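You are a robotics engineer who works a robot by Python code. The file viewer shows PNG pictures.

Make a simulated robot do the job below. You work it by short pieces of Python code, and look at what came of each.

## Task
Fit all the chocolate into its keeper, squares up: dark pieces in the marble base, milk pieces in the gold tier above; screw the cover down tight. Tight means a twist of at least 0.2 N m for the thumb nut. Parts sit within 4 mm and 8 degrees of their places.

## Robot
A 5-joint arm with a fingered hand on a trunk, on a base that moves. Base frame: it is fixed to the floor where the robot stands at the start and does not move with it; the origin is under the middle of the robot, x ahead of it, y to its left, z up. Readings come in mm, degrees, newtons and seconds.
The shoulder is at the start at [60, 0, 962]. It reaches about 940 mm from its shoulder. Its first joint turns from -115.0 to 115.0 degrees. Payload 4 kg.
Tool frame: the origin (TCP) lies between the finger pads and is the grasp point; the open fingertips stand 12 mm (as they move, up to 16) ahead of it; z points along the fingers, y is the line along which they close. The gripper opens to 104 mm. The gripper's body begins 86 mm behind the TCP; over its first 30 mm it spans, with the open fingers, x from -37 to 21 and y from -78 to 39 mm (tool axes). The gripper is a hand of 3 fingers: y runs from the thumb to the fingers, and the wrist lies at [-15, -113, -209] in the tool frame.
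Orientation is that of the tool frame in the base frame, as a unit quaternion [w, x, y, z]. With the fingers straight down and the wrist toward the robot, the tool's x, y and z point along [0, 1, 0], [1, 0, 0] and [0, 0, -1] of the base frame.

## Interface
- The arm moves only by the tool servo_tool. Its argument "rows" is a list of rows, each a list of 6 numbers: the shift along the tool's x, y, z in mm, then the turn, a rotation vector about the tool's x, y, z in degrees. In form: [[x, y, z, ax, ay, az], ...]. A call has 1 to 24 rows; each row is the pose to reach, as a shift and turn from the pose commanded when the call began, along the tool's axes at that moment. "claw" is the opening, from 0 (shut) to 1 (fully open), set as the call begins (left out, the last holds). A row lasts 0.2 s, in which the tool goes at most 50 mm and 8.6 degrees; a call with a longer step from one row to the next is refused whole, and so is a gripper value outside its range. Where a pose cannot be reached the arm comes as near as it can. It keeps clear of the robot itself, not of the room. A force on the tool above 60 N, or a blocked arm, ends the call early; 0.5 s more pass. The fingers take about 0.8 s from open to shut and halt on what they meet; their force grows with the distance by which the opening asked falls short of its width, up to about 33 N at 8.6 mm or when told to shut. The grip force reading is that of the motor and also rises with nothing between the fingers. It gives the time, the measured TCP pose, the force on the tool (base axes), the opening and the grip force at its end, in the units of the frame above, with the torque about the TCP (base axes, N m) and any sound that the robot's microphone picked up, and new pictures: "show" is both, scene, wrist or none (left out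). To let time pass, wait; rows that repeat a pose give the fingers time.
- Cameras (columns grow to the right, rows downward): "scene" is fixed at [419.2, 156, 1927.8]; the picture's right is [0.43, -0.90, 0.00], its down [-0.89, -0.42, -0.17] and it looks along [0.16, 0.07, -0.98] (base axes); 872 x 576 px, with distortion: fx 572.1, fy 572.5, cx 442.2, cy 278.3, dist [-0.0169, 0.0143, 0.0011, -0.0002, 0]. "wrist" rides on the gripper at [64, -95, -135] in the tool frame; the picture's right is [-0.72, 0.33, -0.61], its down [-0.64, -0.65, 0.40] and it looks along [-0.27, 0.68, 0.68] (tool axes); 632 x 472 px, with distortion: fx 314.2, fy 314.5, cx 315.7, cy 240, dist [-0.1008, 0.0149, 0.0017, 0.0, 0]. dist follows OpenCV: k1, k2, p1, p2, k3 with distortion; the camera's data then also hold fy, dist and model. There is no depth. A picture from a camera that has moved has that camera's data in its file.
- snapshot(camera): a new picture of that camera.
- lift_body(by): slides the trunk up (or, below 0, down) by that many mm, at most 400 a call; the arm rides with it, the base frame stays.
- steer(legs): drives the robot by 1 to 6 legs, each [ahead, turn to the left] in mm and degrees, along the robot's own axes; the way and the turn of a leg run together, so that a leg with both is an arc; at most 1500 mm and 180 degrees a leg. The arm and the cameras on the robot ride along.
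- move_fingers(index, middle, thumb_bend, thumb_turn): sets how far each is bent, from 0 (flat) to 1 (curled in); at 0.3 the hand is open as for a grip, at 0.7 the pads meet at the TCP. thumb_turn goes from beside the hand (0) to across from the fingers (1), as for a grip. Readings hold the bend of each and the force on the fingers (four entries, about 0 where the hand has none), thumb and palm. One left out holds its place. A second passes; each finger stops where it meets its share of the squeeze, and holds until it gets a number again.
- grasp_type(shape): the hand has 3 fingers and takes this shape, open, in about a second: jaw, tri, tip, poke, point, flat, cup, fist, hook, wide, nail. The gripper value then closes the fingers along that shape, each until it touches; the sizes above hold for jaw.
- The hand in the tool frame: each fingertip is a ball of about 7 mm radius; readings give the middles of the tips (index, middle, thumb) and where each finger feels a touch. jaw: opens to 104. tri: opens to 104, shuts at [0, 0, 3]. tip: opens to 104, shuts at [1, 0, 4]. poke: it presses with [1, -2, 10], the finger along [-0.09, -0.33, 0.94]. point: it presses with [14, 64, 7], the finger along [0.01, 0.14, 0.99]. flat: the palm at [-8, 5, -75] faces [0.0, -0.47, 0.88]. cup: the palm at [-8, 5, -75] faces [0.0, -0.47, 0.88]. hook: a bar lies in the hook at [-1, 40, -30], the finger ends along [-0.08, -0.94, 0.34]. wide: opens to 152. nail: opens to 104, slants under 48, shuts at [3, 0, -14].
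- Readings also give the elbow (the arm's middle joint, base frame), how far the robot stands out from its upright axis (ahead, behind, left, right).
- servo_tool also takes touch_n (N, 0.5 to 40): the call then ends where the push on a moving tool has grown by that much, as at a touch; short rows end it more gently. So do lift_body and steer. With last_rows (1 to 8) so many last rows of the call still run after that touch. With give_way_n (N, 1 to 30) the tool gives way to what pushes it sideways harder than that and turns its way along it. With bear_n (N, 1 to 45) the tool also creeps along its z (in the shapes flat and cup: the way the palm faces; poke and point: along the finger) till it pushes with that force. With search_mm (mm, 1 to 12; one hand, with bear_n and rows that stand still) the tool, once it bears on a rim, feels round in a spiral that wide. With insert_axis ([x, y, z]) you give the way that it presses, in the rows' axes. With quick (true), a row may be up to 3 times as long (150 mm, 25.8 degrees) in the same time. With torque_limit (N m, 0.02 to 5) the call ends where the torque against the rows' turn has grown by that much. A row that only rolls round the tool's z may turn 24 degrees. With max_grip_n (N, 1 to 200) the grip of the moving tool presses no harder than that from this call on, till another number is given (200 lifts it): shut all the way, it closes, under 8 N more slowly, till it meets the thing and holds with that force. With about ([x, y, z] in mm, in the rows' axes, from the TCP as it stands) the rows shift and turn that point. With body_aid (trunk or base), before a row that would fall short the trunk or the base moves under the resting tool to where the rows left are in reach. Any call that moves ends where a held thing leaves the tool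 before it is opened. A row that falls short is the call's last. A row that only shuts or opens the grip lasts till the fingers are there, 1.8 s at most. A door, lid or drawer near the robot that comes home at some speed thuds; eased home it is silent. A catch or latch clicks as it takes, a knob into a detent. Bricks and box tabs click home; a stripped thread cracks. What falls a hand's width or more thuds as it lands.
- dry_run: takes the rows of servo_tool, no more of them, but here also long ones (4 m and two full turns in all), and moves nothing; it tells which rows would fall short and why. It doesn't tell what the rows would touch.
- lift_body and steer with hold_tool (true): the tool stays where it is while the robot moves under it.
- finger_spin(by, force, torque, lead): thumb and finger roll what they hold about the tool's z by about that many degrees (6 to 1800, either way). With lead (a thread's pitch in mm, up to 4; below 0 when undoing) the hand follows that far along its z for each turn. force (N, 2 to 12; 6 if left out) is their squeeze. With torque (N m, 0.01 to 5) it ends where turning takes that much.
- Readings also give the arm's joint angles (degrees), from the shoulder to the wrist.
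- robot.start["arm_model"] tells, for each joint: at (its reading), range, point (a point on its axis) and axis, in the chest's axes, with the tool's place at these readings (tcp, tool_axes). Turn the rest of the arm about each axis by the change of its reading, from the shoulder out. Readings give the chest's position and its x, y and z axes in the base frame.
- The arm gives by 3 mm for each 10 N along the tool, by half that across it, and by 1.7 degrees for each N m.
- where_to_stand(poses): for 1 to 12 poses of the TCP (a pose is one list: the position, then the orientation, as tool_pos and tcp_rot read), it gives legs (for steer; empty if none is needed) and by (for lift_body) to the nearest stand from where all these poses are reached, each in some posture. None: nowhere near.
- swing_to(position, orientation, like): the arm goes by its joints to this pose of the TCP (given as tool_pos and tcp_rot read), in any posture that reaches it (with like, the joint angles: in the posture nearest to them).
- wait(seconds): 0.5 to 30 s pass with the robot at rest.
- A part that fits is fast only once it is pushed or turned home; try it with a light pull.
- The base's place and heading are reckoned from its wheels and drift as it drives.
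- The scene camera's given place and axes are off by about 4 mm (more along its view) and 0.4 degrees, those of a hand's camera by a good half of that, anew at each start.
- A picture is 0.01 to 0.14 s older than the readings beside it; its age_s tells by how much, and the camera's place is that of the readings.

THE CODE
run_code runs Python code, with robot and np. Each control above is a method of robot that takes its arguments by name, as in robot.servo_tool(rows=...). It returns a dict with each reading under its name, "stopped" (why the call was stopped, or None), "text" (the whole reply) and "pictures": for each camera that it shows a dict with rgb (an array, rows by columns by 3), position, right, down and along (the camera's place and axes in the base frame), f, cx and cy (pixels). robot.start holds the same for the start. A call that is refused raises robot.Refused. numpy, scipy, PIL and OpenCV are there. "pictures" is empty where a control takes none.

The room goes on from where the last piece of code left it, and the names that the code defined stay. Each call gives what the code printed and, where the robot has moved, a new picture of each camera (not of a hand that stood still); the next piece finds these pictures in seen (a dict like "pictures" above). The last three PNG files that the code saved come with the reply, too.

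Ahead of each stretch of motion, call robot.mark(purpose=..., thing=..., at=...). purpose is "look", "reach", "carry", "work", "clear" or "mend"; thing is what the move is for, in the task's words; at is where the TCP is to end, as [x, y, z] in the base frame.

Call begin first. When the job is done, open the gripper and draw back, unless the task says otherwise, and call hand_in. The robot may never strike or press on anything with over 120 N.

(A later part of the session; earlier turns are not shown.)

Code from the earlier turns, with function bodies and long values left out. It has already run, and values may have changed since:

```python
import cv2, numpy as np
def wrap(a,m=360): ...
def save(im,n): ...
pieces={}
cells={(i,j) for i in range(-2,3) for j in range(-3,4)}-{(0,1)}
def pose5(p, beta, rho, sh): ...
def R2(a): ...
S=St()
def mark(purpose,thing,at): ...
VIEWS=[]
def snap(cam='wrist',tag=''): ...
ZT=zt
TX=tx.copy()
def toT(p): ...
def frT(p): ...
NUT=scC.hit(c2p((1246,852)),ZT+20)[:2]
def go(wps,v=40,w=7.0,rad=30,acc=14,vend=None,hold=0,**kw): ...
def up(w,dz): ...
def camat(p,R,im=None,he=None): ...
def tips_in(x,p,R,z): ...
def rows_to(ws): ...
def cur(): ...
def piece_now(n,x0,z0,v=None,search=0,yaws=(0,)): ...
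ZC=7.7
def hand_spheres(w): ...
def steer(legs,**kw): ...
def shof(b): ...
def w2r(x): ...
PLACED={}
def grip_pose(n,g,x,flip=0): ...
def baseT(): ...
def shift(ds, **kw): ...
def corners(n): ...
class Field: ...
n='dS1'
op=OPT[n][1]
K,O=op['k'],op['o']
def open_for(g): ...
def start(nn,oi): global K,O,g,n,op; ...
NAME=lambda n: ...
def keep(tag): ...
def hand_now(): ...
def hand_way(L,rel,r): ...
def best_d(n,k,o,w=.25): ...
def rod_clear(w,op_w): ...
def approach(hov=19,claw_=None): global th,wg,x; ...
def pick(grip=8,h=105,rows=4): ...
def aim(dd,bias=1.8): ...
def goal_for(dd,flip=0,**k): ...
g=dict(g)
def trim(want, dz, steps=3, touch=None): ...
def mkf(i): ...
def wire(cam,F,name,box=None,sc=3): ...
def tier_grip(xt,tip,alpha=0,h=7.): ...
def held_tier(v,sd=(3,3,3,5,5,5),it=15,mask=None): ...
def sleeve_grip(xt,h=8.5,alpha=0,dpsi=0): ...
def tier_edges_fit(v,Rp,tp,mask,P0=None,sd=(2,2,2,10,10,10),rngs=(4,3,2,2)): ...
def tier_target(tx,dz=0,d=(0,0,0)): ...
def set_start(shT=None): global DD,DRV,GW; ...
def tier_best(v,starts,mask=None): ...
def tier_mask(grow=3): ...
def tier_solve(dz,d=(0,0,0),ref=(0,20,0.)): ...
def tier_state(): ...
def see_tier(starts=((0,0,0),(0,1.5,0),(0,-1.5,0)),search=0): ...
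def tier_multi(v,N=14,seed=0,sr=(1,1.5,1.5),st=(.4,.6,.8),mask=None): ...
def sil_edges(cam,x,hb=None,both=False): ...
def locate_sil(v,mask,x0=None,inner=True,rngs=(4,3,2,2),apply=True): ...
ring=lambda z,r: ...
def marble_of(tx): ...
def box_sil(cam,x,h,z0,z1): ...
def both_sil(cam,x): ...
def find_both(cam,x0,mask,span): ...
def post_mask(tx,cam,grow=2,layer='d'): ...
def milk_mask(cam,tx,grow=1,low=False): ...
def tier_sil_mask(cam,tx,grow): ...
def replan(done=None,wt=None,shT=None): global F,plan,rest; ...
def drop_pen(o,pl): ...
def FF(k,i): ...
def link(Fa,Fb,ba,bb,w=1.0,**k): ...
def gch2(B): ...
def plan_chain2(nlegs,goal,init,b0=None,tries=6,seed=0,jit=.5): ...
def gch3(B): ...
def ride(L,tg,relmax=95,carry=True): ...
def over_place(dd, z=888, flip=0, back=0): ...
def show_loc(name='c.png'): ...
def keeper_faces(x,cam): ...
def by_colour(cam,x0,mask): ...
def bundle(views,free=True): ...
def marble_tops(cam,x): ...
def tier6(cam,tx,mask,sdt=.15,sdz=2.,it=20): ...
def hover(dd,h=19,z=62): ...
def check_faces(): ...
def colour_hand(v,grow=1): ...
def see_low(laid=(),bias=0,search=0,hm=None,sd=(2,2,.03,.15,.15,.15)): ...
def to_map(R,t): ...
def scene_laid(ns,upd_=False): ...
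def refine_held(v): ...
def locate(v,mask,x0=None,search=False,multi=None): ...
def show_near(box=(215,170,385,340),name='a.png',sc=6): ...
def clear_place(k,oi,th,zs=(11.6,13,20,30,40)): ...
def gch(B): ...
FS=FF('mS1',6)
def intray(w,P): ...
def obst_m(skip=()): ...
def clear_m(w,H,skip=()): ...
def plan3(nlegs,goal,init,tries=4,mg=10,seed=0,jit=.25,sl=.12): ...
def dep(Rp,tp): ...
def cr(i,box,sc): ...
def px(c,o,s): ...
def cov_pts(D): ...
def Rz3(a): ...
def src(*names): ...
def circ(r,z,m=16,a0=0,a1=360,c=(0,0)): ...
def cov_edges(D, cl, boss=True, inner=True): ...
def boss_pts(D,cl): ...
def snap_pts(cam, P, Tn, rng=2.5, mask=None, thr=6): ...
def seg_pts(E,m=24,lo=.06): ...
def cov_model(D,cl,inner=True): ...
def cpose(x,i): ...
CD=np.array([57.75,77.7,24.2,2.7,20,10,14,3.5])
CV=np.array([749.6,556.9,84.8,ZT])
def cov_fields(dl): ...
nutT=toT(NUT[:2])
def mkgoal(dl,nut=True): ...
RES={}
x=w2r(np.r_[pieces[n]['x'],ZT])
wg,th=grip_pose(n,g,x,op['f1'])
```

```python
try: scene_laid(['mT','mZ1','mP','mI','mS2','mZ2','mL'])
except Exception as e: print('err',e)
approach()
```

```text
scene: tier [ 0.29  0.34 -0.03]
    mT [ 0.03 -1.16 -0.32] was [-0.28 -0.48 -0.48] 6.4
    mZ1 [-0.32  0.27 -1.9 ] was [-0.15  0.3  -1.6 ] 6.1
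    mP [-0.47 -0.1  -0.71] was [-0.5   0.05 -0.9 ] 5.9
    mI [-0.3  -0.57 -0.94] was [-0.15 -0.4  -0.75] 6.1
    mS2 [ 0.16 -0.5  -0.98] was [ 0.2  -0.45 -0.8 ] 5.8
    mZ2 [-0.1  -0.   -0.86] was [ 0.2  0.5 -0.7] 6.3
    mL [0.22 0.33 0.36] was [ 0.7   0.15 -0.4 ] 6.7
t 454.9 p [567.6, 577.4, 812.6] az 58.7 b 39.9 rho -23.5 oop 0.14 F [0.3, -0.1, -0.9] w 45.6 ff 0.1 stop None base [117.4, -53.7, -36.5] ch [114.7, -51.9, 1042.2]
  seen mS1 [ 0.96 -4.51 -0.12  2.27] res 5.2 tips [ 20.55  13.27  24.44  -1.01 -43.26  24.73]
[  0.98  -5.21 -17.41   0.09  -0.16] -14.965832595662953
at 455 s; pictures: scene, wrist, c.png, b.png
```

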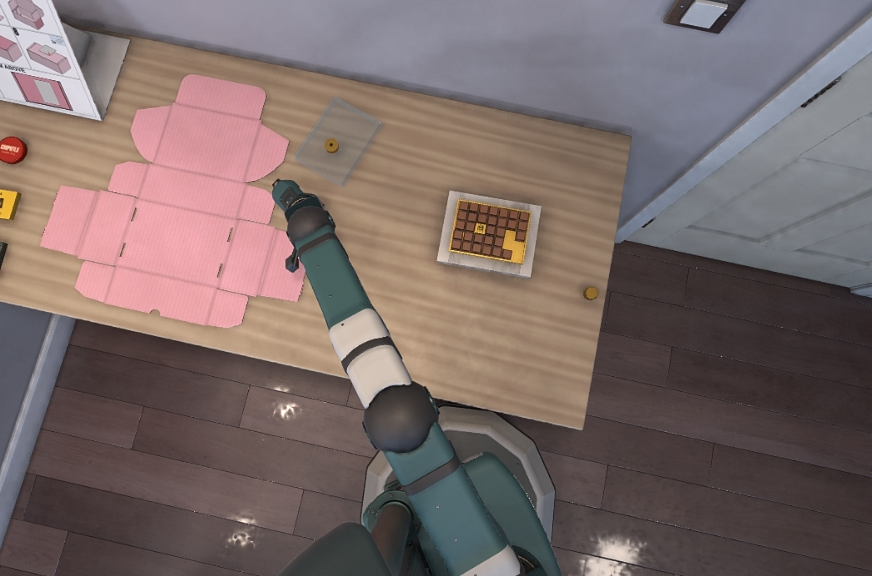

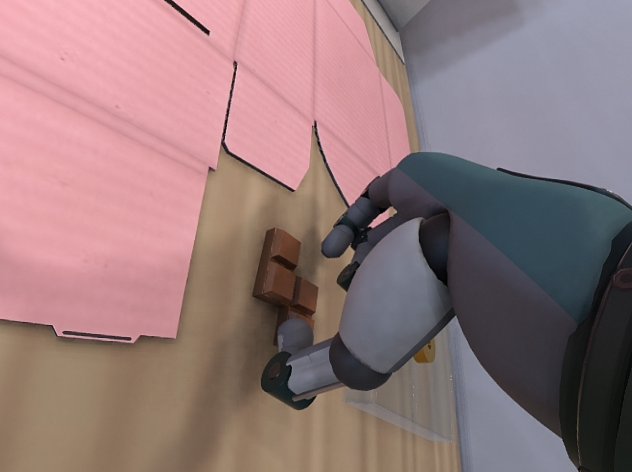

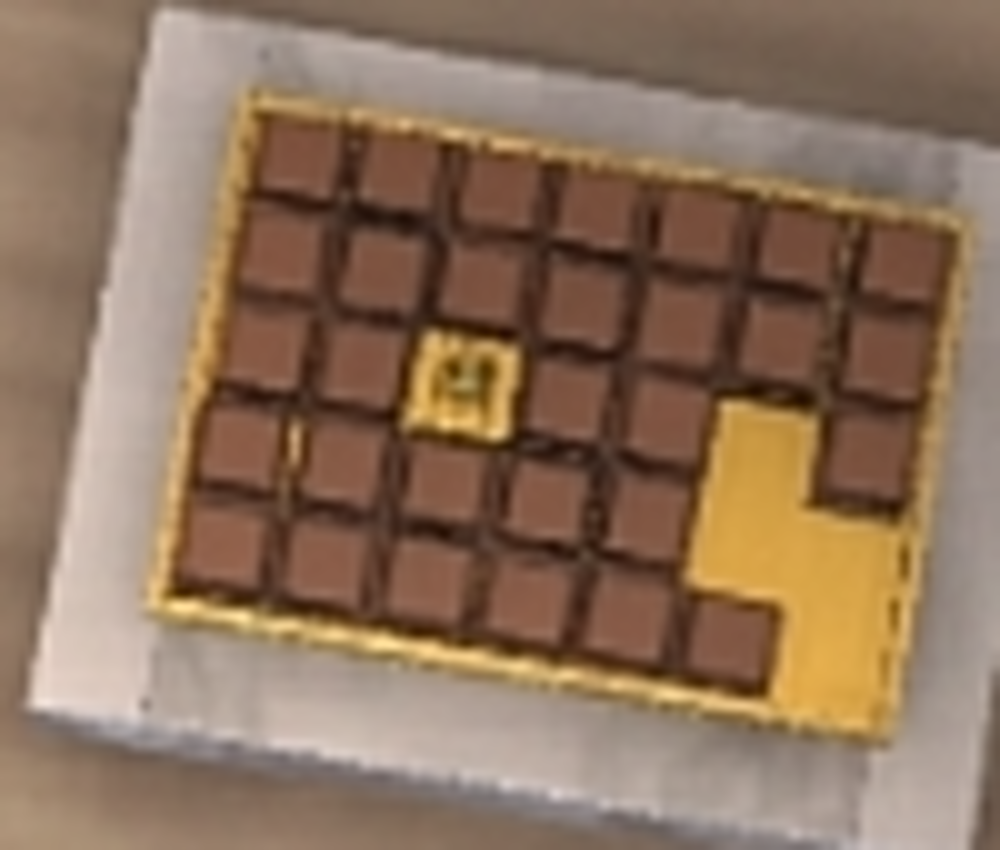

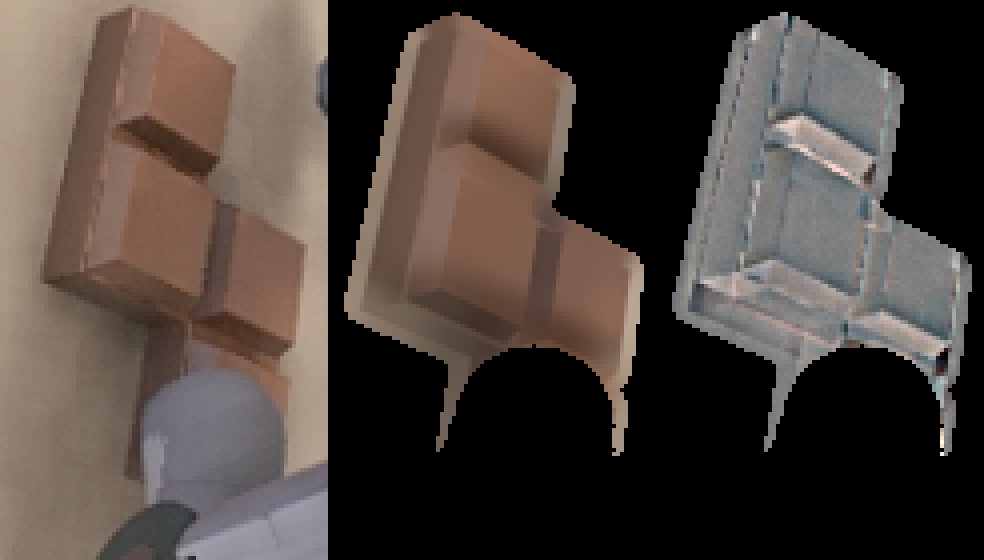

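```python
src('see_piece','piece_now')
```

```text
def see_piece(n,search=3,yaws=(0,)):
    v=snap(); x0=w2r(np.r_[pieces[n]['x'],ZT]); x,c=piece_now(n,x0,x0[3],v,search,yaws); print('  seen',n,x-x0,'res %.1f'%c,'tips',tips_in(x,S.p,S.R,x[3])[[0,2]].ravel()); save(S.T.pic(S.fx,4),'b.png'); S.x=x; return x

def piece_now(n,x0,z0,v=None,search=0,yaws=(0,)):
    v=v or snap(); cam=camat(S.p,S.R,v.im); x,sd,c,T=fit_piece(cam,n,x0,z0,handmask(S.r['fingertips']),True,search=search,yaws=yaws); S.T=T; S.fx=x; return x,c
at 455 s; pictures: none, as the robot has not moved
```

```python
v=VIEWS[-1] if VIEWS[-1].kind=='wrist' else snap(); x0=w2r(np.r_[pieces[n]['x'],ZT]); out=[]
for dx,dy in [(0,0),(0,3),(0,6),(-3,3),(3,3),(0,-2)]:
    xs,c=piece_now(n,x0+[dx,dy,0,0],x0[3],v,0); out.append((c,xs)); print((dx,dy),(xs-x0).round(2),round(c,2))
x=min(out,key=lambda a:a[0])[1]; x,c=piece_now(n,x,x[3],v,0); S.x=x; save(S.T.pic(S.fx,4),'b.png'); print(x-x0,c,tips_in(x,S.p,S.R,x[3])[[0,2]].ravel())
wg,th=grip_pose(n,g,x,op['f1']); print(wg-cur(),th)
```

```text
(0, 0) [ 0.32 -0.69 -0.03  2.45] 3.44
(0, 3) [ 0.36 -0.66 -0.06  2.39] 3.42
(0, 6) [ 0.3  -0.7  -0.06  2.47] 3.41
(-3, 3) [-5.34 -1.6  -0.02  2.66] 4.43
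(3, 3) [ 0.24 -0.76 -0.02  2.55] 3.46
(0, -2) [ 0.38 -0.65 -0.09  2.39] 3.46
[ 0.3  -0.71 -0.08  2.49] 3.423476874896945 [ 20.7    9.41  24.22  -0.89 -47.12  24.51]
[  0.3   -1.39 -17.2    0.05   0.02] -14.838761389120465
at 455 s; pictures: b.png
```

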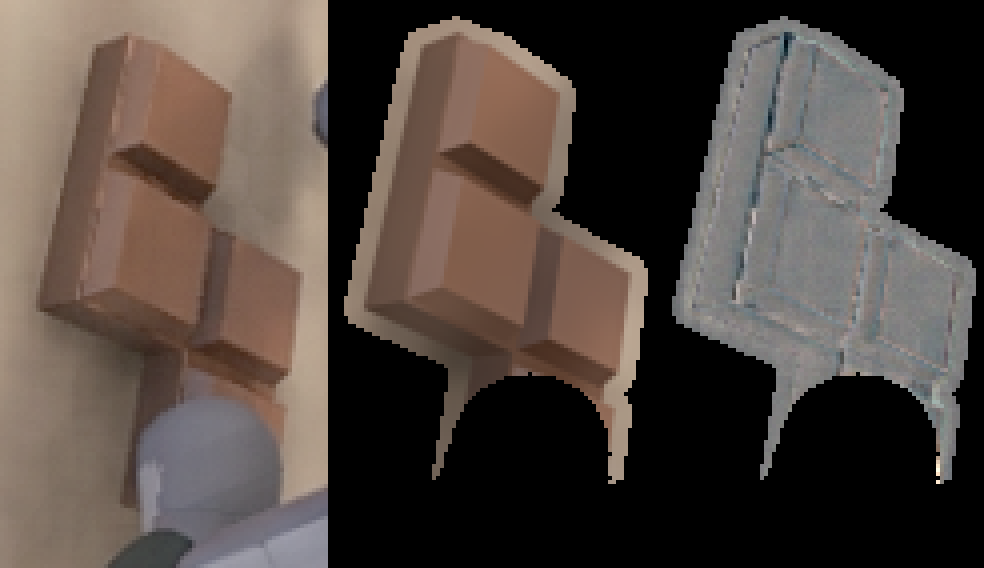

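```python
cam=camat(S.p,S.R,v.im)
def hitz(cam,uv,z): r=cam.ray(np.array(uv,float)); return cam.t+r*(z-cam.t[2])/r[2]
fl=np.array([hitz(cam,p,x[3]+2) for p in [(225,150),(260,172),(295,191),(308,170),(313,125),(325,170),(345,208)]])
Hs=hand_spheres(46); R=pose5(wg[:3],wg[3],wg[4],S.sh)[0]; P=Hs[:,:3]@R.T+wg[:3]
for i in (0,2,3,5,12,15): print(i,P[i].round(1),'bottom',round(P[i,2]-Hs[i,3]-x[3],1),'to flap',np.linalg.norm(fl[:,:2]-P[i,:2],axis=1).min().round(1))
print(fl.round(0))
```

```text
0 [569.3 605.3 809.1] bottom 0.4 to flap 42.4
2 [570.7 617.3 812.8] bottom 3.1 to flap 33.4
3 [571.4 623.2 814.6] bottom 4.5 to flap 29.7
5 [570.  628.6 821.6] bottom 10.8 to flap 25.4
12 [556.5 548.7 808.6] bottom -0.2 to flap 90.7
15 [551.6 527.2 814.3] bottom 3.2 to flap 109.3
[[496. 625. 803.]
 [520. 632. 803.]
 [549. 642. 803.]
 [553. 668. 803.]
 [545. 712. 803.]
 [569. 684. 803.]
 [601. 671. 803.]]
at 455 s; pictures: none, as the robot has not moved
```

```python
for k,v_ in dict(mT=(-.1,-.8,-.4),mZ1=(-.2,.3,-1.75),mI=(-.15,-.45,-.85),mZ2=(.05,.2,-.8),mL=(.3,.3,.2)).items(): PLACED[k]=(*PLACED[k][:2],np.array(v_))
pick(9,h=96); refine_held(S.vheld)
```

```text
touch at -1.0 [0.0, 0.4, 2.3] [1.4, 0.0, 0.1, 0.0, 1.2, 0.0] [[4.1, 27.7, -5.8], None, [6.9, -26.6, -6.9]] 
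  closed 459.9 18.1 9.2 [12.6, 0.1, 0.0, 0.0, 11.9, 0.0] [[1.6, 10.7, -9.3], None, [2.9, -12.5, -9.7]] [-0.11, -0.05, 3.08] None
  moved [ 0.96 -1.58 -0.58 -0.55] tips [ 14.26  -2.83   7.34   3.34 -35.04   8.65]
t 461.8 p [568.5, 576.1, 891.4] az 58.6 b 39.8 rho -23.5 oop 0.08 F [-0.1, 0.1, 0.4] w 17.4 ff 4.2 stop None base [117.4, -53.7, -36.5] ch [114.7, -52.0, 1042.2]
  held shift [ 0.41 -0.57  0.08  0.58 -1.57 -0.14] res 3.5 tips [ 14.79  -2.41   7.73   3.9  -34.65   8.66] [6.3, 6.5] [[2.2, 12.8, -9.5], None, [2.7, -13.0, -11.0]]
  refine [ 0.08  0.01  0.51 -0.41 -0.27 -0.1 ] 3.72
  refine [-0.02  0.01  0.01  0.04  0.   -0.02] 3.71
  tips [ 14.51  -2.69   7.96   3.52 -34.89   9.09]
at 462 s; pictures: scene, wrist, b.png
```

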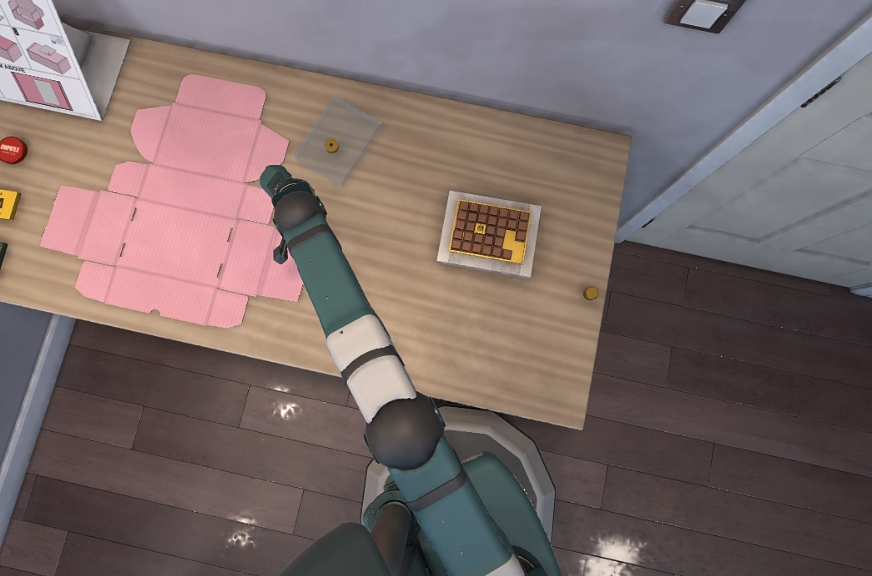

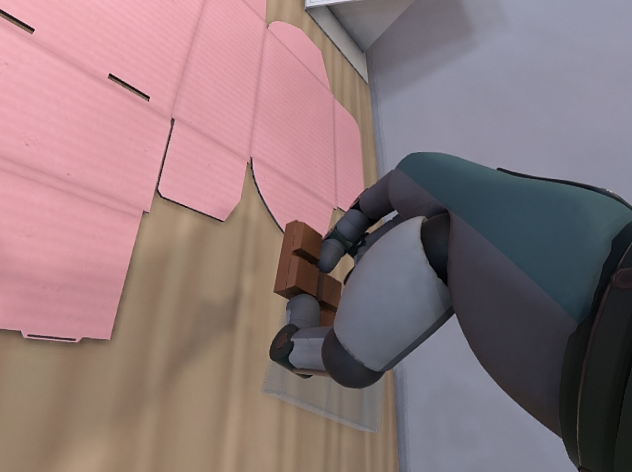

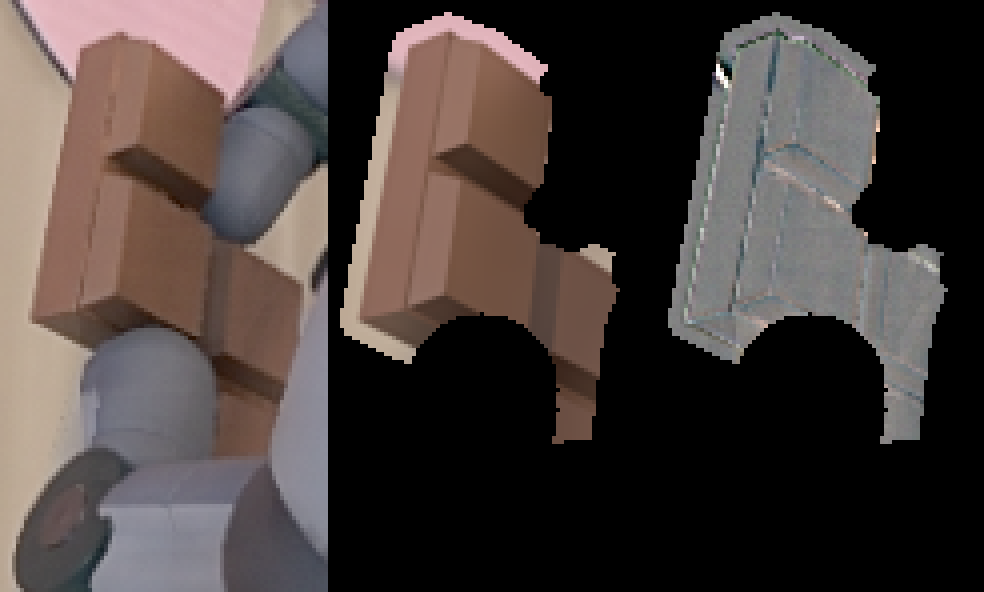

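```python
dd=best_d(n,K,O); gl,tg=goal_for(dd,relmax=93)
FC=cov_fields(11)
def goal(B):
    v=nutT-shof(B[2]); rel=wrap(np.degrees(np.arctan2(v[1],v[0]))-B[2][2])
    return np.r_[gl(B[0]),link(*FC,B[1],B[2]),max(np.linalg.norm(v)-785,0)/4]
a=plan3([1,1,2],goal,[[-600,-76],[444,70],[-709,-34],[435,100]],mg=14,tries=2)
L=a[0][:1]; rel,r_=ride(L,tg); h=hand_now(); rel0=np.degrees(np.arctan2(h[1],h[0]-60)); r0=np.hypot(h[0]-60,h[1]); print(rel0,r0); hand_way(L,rel0,r0); print(tg)
```

```text
best [-0.61 -0.22 -0.32] {'x-': 0.65, 'y-': 1.1, 'mI': 0.67, 'mP': 0.65, 'mZ1': 0.73}
  cost 7.8 [[-565.0, -73.0], [459.0, 69.0], [-761.0, -1.0], [577.0, 69.0]] ends [[116.0, 461.0, -128.0], [94.0, 29.0, -58.0], [191.0, 456.0, 10.0]] sh [[79.0, 413.0], [125.0, -22.0], [250.0, 467.0]] goal {} clear [43.0, 133.0, 117.0, 46.0, 73.0, 119.0, 97.0, 73.0, 187.0, 301.0, 414.0, 368.0, 261.0, 156.0]
  ride (np.float64(0.04754604484001675), np.float64(95.0), np.int64(780))
  hand way [[733.0, 394.0], [778.0, 314.0], [799.0, 225.0], [796.0, 133.0], [767.0, 45.0]] max x 801 base clear 12
95.05249621523517 777.8590042805313
  hand way [[731.0, 394.0], [776.0, 314.0], [797.0, 225.0], [794.0, 133.0], [766.0, 46.0]] max x 799 base clear 12
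[726.77 -32.53]
at 462 s; pictures: none, as the robot has not moved
```

```python
mark('carry',NAME(n),np.r_[w2r(np.r_[frT(tg),0,850])[:2],850].tolist())
steer(L); print(baseT(),S.r['finger forces'][0::4],S.r['stopped'])
if not S.r['stopped']:
    over_place(dd,z=888); see_low([],search=30,sd=(2,2,.03,.5,.5,2)); show_loc(); print(baseT())
```

```text
t 465.9 p [691.8, 228.4, 890.2] az -13.5 b 39.9 rho -23.4 oop -0.09 F [-1.6, 0.5, 0.6] w 16.8 ff 6.8 stop None base [-48.4, 468.0, -108.8] ch [-43.7, 467.2, 1041.9]
[ 114.3   476.14 -126.46] [8.0, 7.4] None
  tilt -0.7 [694.49 168.96 888.    39.49 -21.6 ]
t 467.3 p [694.4, 168.5, 889.5] az -17.8 b 39.4 rho -21.7 oop 0.10 F [-0.2, 0.0, 1.0] w 16.8 ff 6.4 stop None base [-48.4, 468.1, -108.9] ch [-43.6, 467.1, 1041.9]
  held [ 0.11  0.3   0.01  0.41 -1.03  0.63] 3.68 [8.0, 7.5]
  tier moved [ 1.44 16.26  0.61  1.9 ] from colour [-0.23 -0.03  0.1   0.23]
  est [ -8.27 -15.31  58.81] turn [-1.32  1.02 -1.59] z 57.8..59.8
  tips [-12.08 -69.89  65.72 -42.79 -57.22  67.56]
[ 112.71  467.67 -127.07]
at 467 s; pictures: scene, wrist, b.png, a.png, c.png
```

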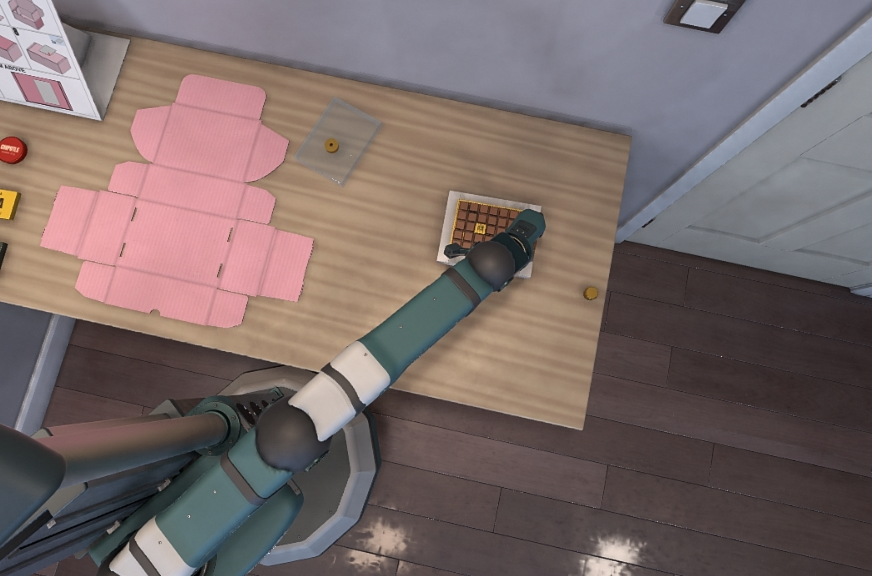

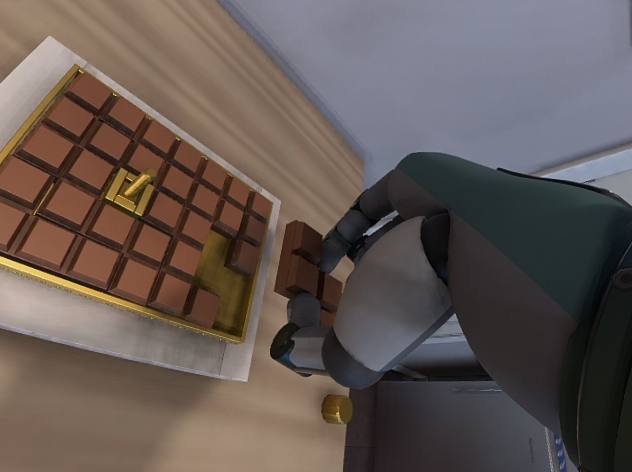

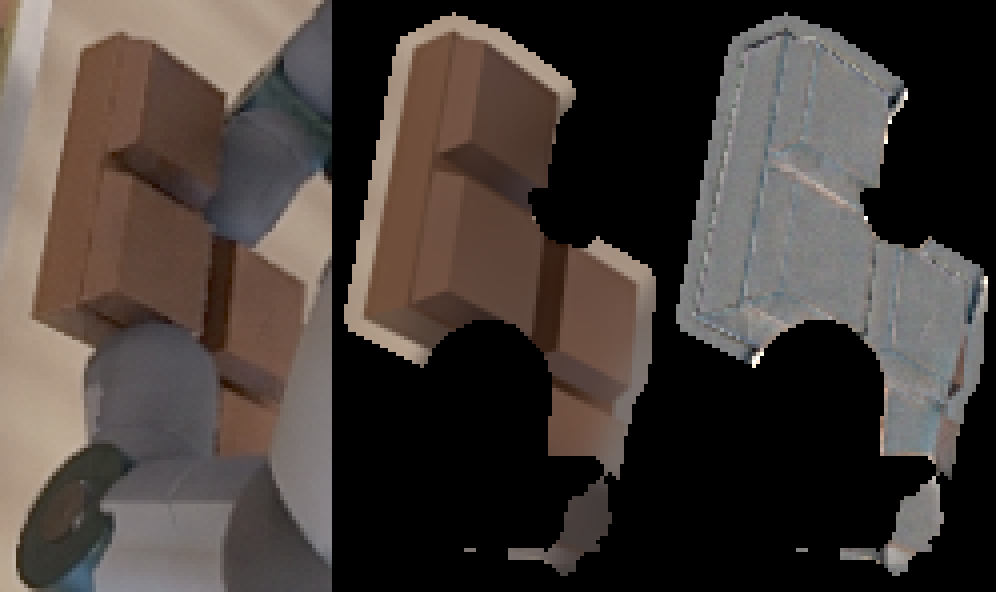

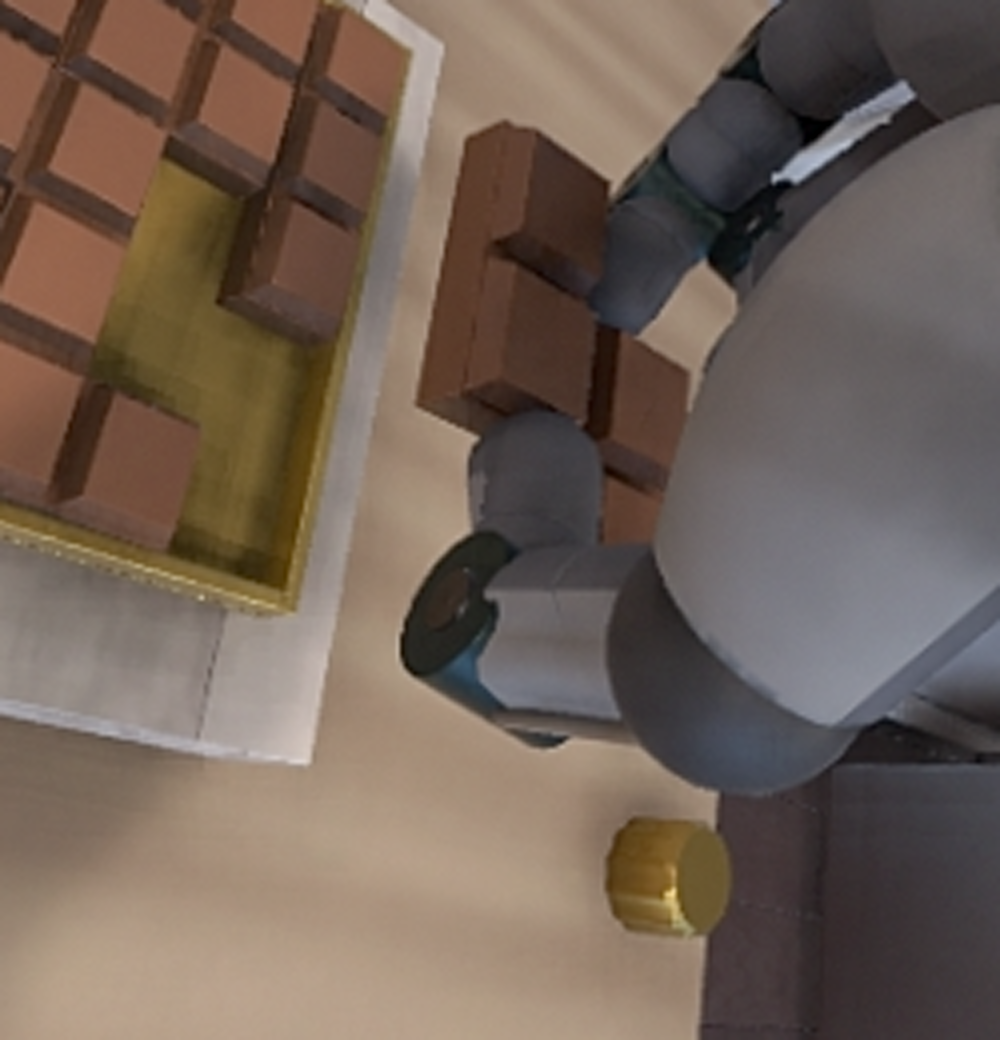

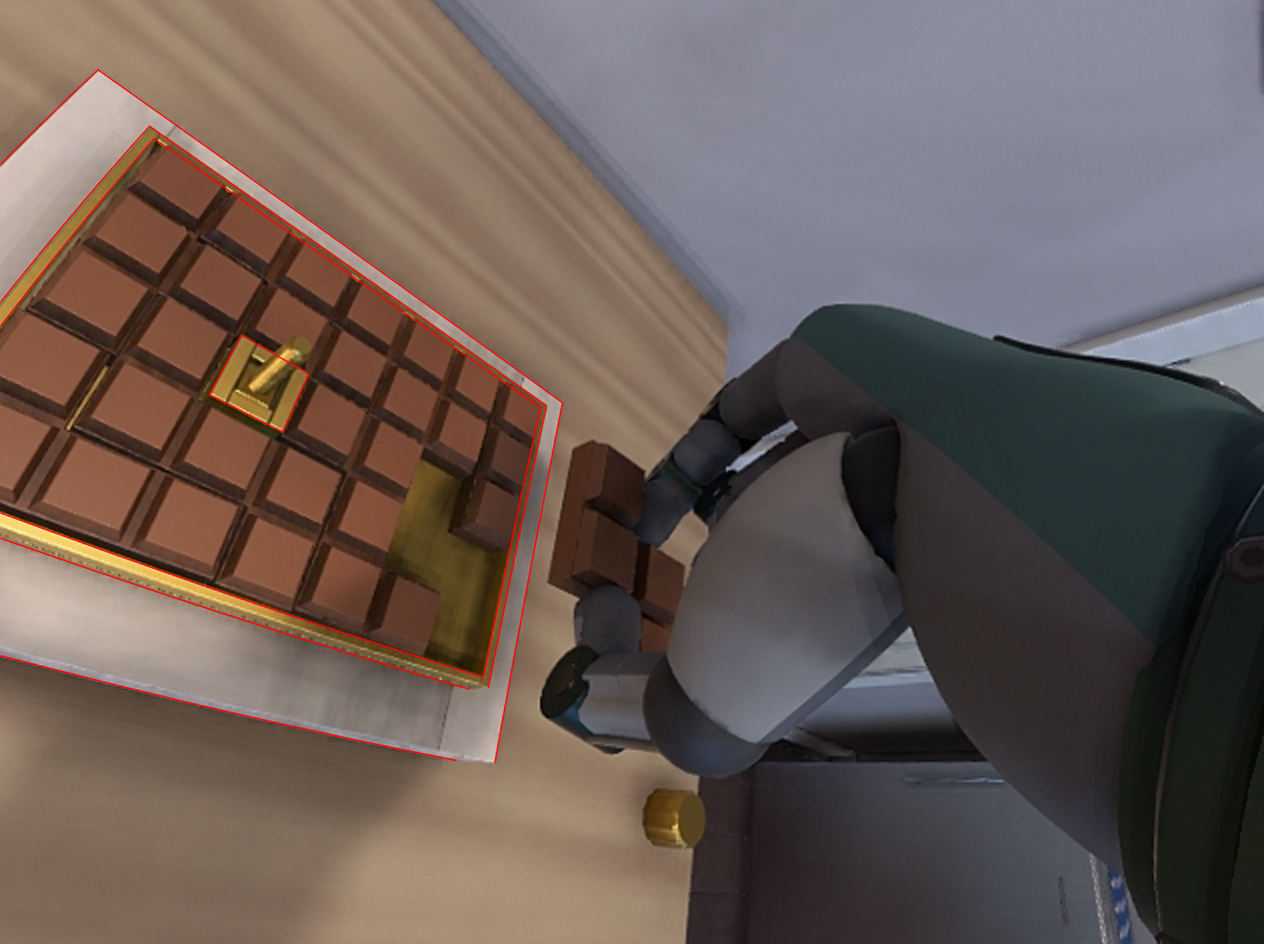

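```python
keep('nut4')
want=np.array([-0.15,0.7,-0.4]); wp,tilt=aim(want,0); print(tilt,rod_clear(up(wp,12),25), robot.dry_run(rows=rows_to([up(wp,45),up(wp,10)]))['text'][:80])
go([up(wp,45),up(wp,18.5)],v=22,acc=8,rad=12)
see_low(['mZ1','mP','mZ2'],sd=(2,2,.03,.4,.4,2)); print(corners(n))
```

```text
-1.7093433601289076 (np.float64(52.81964957131659), np.float64(59.417060747720974)) every row is in reach
fingertips at the last pose, as now bent (base frame): [[7
t 468.6 p [698.2, 185.7, 848.2] az -16.5 b 39.3 rho -21.5 oop -0.04 F [0.2, -0.3, -0.3] w 16.8 ff 7.0 stop None base [-48.4, 468.0, -108.9] ch [-43.7, 467.1, 1041.9]
  held [ 0.04  0.03  0.01  0.05  0.68 -0.49] 3.66 [8.0, 7.4]
   starts [(0.633, [-0.0, -0.0, 0.1, 0.1]), (0.634, [0.1, 0.0, 0.1, -0.0]), (0.641, [-0.1, -0.0, 0.0, 0.1]), (0.643, [0.0, -0.0, 0.1, 0.0]), (0.635, [-0.0, -0.0, 0.0, 0.1])]
  tier moved [ 0.58  0.22 -0.1  -0.75] from colour [-0.03 -0.03  0.05  0.08]
  est [ 0.75 -0.46 18.26] turn [-0.6   1.06  0.1 ] z 17.5..19.0
    mZ1 [-0.    0.49  0.14] sd [0.01 0.01] 4.0;    mP [-0.33  0.67  0.17] sd [0.01 0.01] 4.0;    mZ2 [-0.27  0.27 -0.05] sd [0. 0.] 4.1; mean [-0.2   0.47]
  tips [ -3.02 -54.79  25.13 -33.99 -42.78  27.05]
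[[-28.82 -30.95  18.24]
 [-28.78 -50.95  18.44]
 [-48.77 -50.98  18.81]
 [-48.74 -70.04  19.01]
 [ -9.69 -69.97  18.29]
 [ -9.72 -49.97  18.08]
 [ 10.27 -49.94  17.71]
 [ 10.24 -30.88  17.52]]
at 469 s; pictures: scene, wrist, b.png, a.png
```

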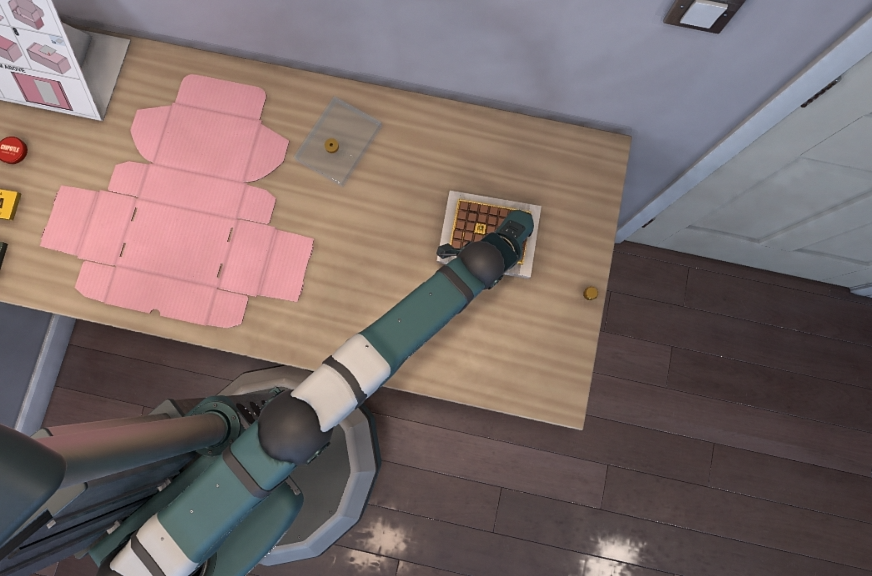

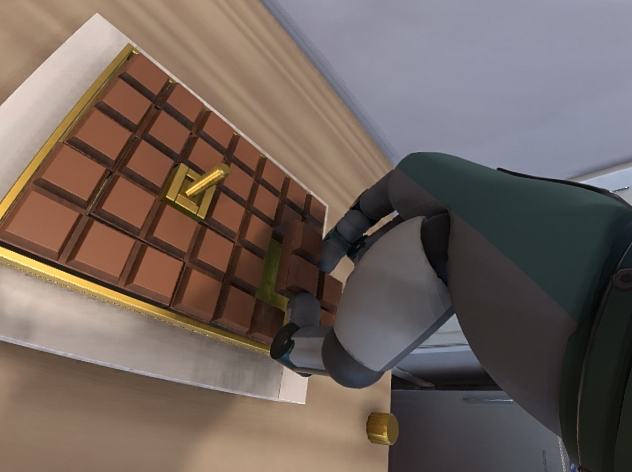

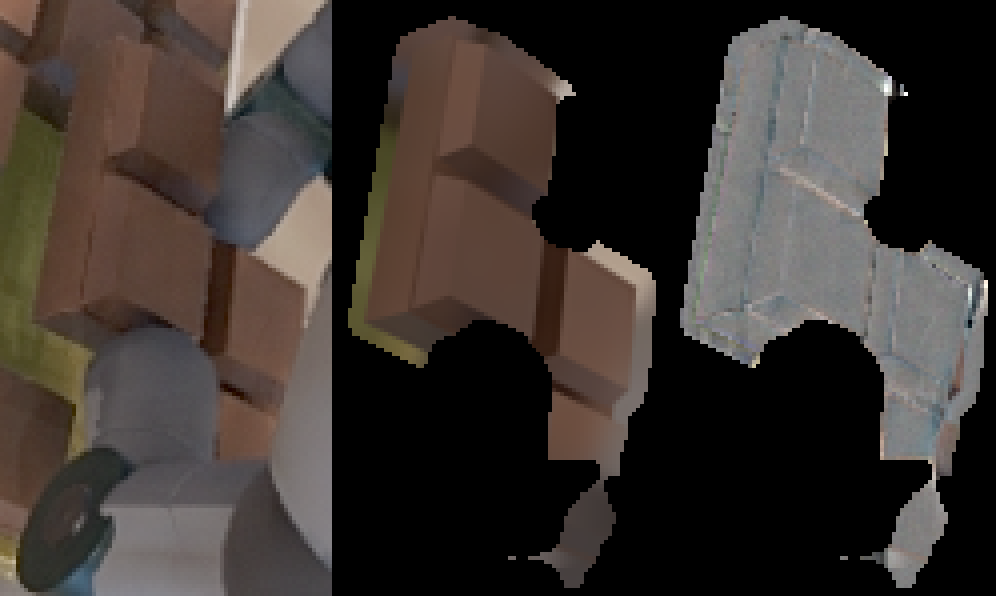

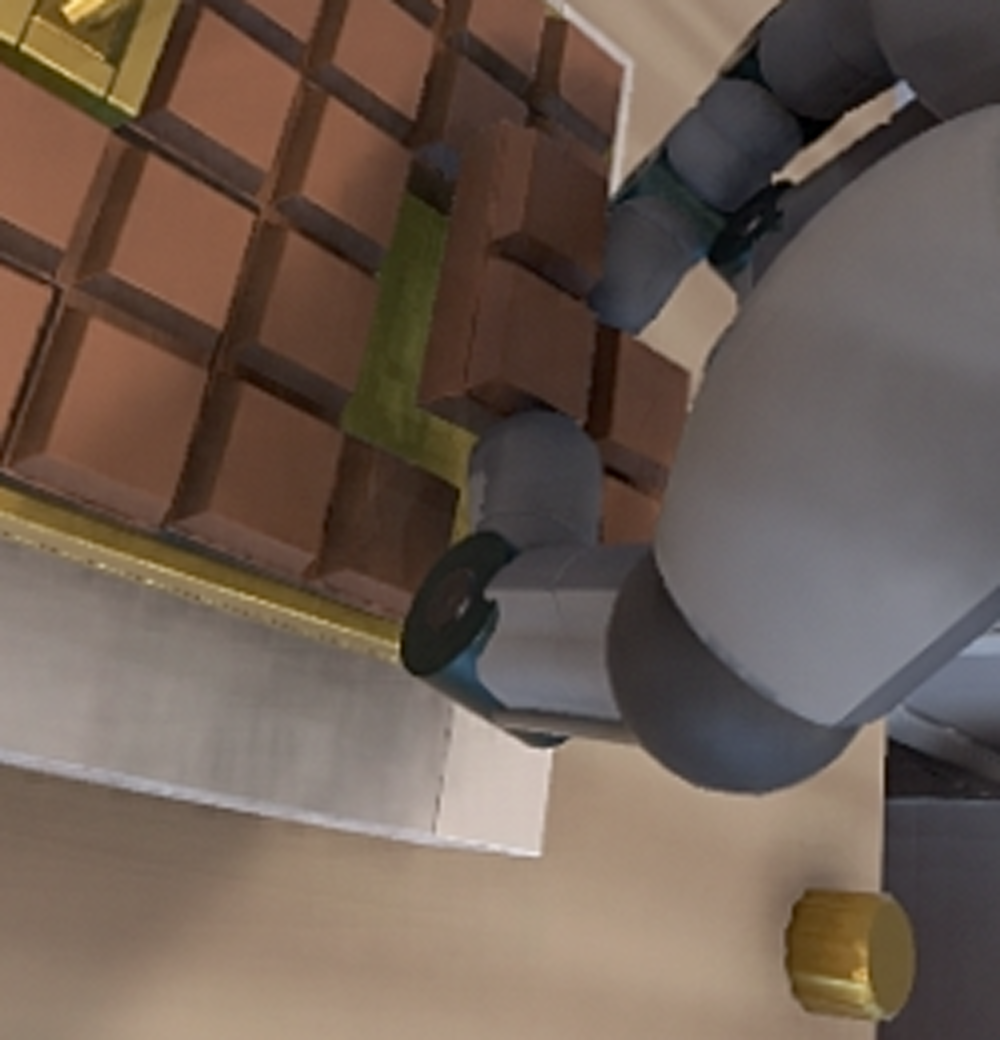

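```python
keep('nut5'); want=np.array([-0.2,0.9,-0.3]); trim(want,-5.6,steps=4,touch=1.5)
see_low(['mZ1','mP','mZ2'],sd=(2,2,.03,.4,.4,2)); print(corners(n))
```

```text
trimmed [-1.34  0.95 -5.6   0.49  0.55] tilt -0.7 [0.3, -0.9, -0.6] [8.7, 8.5]  t 469.9
  held [-0.04 -0.03 -0.01  0.45 -0.27 -0.3 ] 3.70 [8.7, 8.5]
   starts [(0.631, [-0.2, -0.1, 0.0, 0.3]), (0.635, [-0.1, -0.1, 0.1, 0.1]), (0.629, [-0.2, -0.1, 0.1, 0.3]), (0.635, [-0.2, -0.1, 0.1, 0.3]), (0.633, [-0.2, -0.1, 0.1, 0.3])]
  tier moved [-0.65  0.1   0.17 -0.78] from colour [-0.19 -0.17  0.05  0.31]
  est [-1.62  2.26 12.34] turn [-0.79  1.06  0.11] z 11.5..13.2
    mZ1 [0.03 0.57 0.06] sd [0.01 0.01] 4.1;    mP [-0.19  0.63  0.26] sd [0.01 0.01] 4.5;    mZ2 [-0.24  0.33 -0.16] sd [0. 0.] 4.3; mean [-0.14  0.51]
  tips [ -5.33 -52.08  19.37 -36.57 -39.88  20.85]
[[-31.19 -28.22  12.25]
 [-31.15 -48.22  12.52]
 [-51.14 -48.26  12.89]
 [-51.1  -67.32  13.16]
 [-12.05 -67.25  12.43]
 [-12.09 -47.25  12.16]
 [  7.91 -47.21  11.79]
 [  7.87 -28.16  11.52]]
at 470 s; pictures: scene, wrist, b.png, a.png
```

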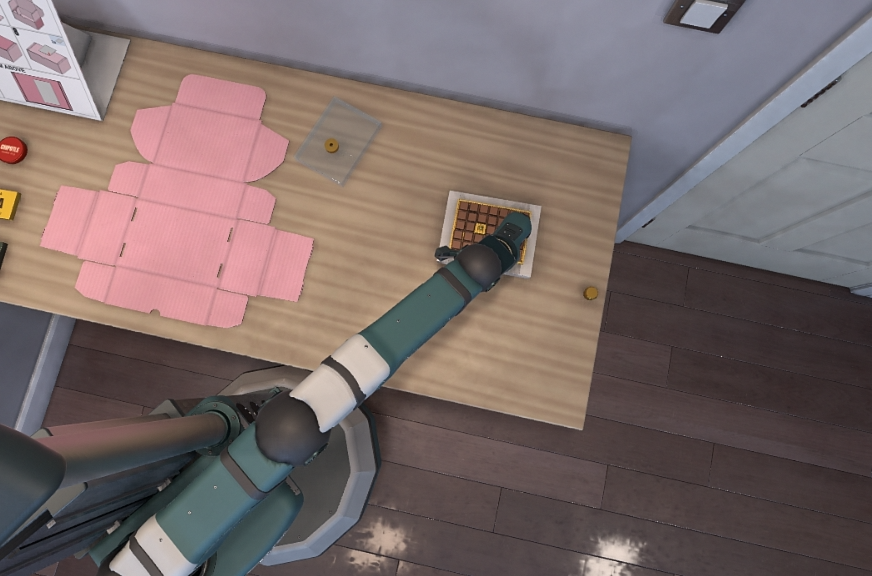

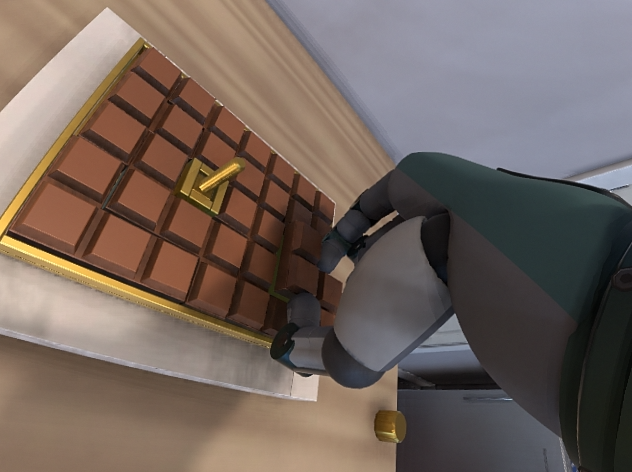

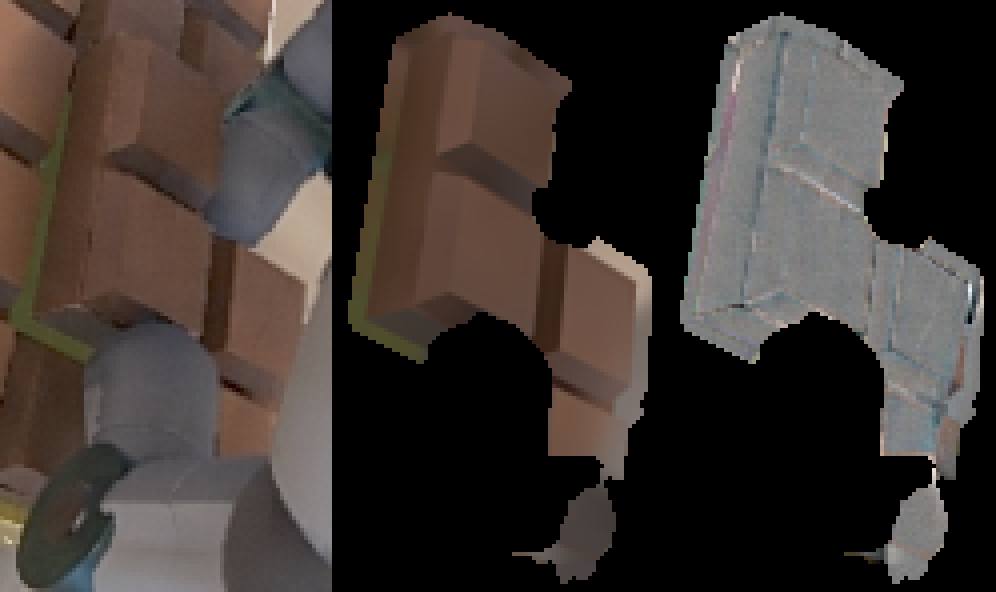

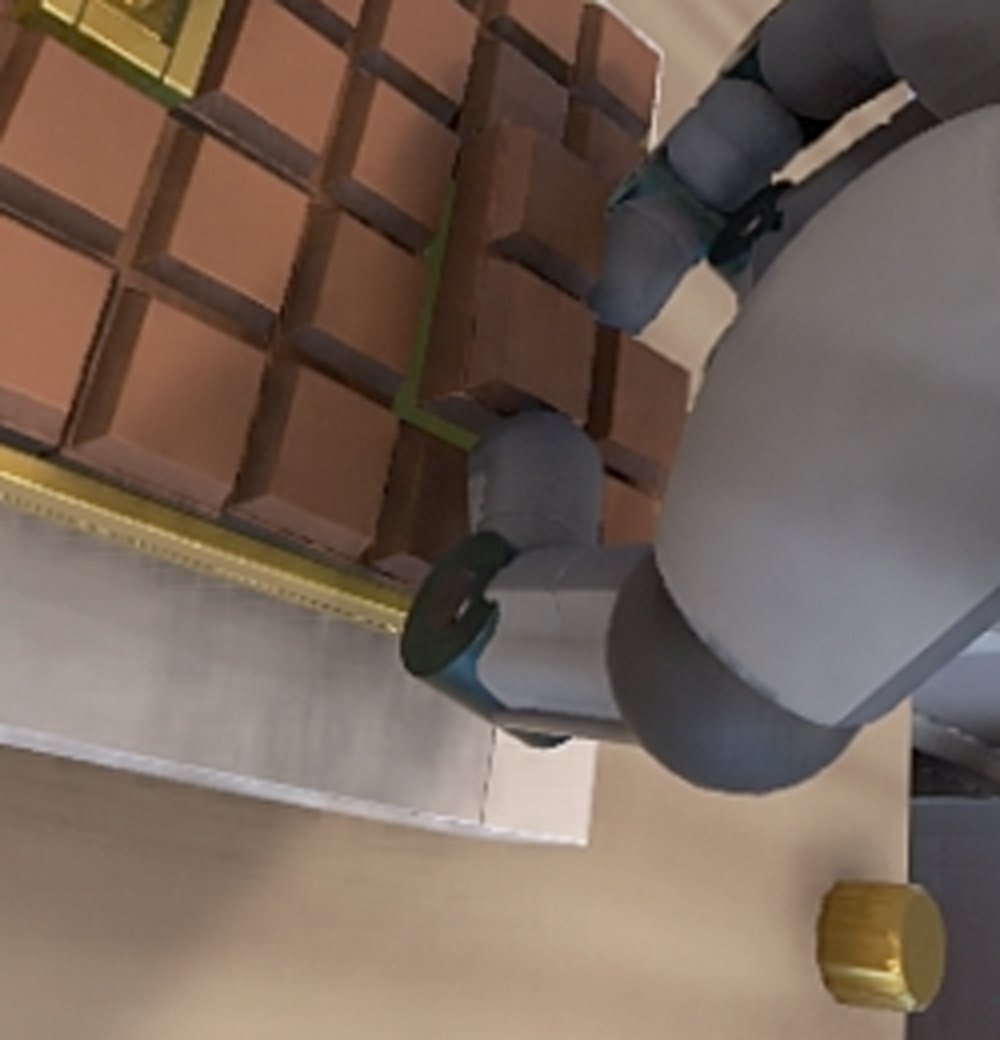

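```python
p0=S.p.copy(); shift([[0.55,-0.5,0],[0.85,-0.8,0]],touch_n=1.5); print((S.p-p0)[:2]@R2(S.tx[2]))
see_low(['mZ1','mP','mZ2'],sd=(2,2,.03,.4,.4,2)); print(corners(n))
```

```text
shifted [0.3, 0.5, -1.0] [6.3, 5.8]  t 470.8
[ 1.11 -0.74]
  held [-0.43 -0.17 -0.01  0.41  0.01 -1.25] 3.78 [6.3, 5.8]
   starts [(0.637, [-0.1, -0.1, 0.2, 0.4]), (0.624, [-0.1, -0.0, 0.1, 0.4]), (0.638, [-0.2, -0.1, 0.1, 0.4]), (0.651, [-0.0, -0.1, 0.2, 0.3]), (0.632, [-0.2, -0.1, 0.2, 0.4])]
  tier moved [ 0.41  0.84 -0.05  0.41] from colour [-0.09 -0.08  0.12  0.44]
  est [-1.65  0.68 12.59] turn [-0.73  1.75  1.2 ] z 11.4..13.7
    mZ1 [0.01 0.47 0.11] sd [0.01 0.01] 4.1;    mP [-0.18  0.53  0.35] sd [0.01 0.01] 4.4;    mZ2 [-0.32  0.29 -0.06] sd [0. 0.] 4.3; mean [-0.16  0.43]
  tips [ -4.84 -53.46  19.64 -37.25 -41.54  21.27]
[[-31.58 -29.99  12.64]
 [-31.16 -49.98  12.89]
 [-51.15 -50.4   13.5 ]
 [-50.74 -69.45  13.74]
 [-11.71 -68.64  12.54]
 [-12.13 -48.65  12.29]
 [  7.85 -48.23  11.68]
 [  7.45 -29.18  11.44]]
at 471 s; pictures: scene, wrist, b.png, a.png
```

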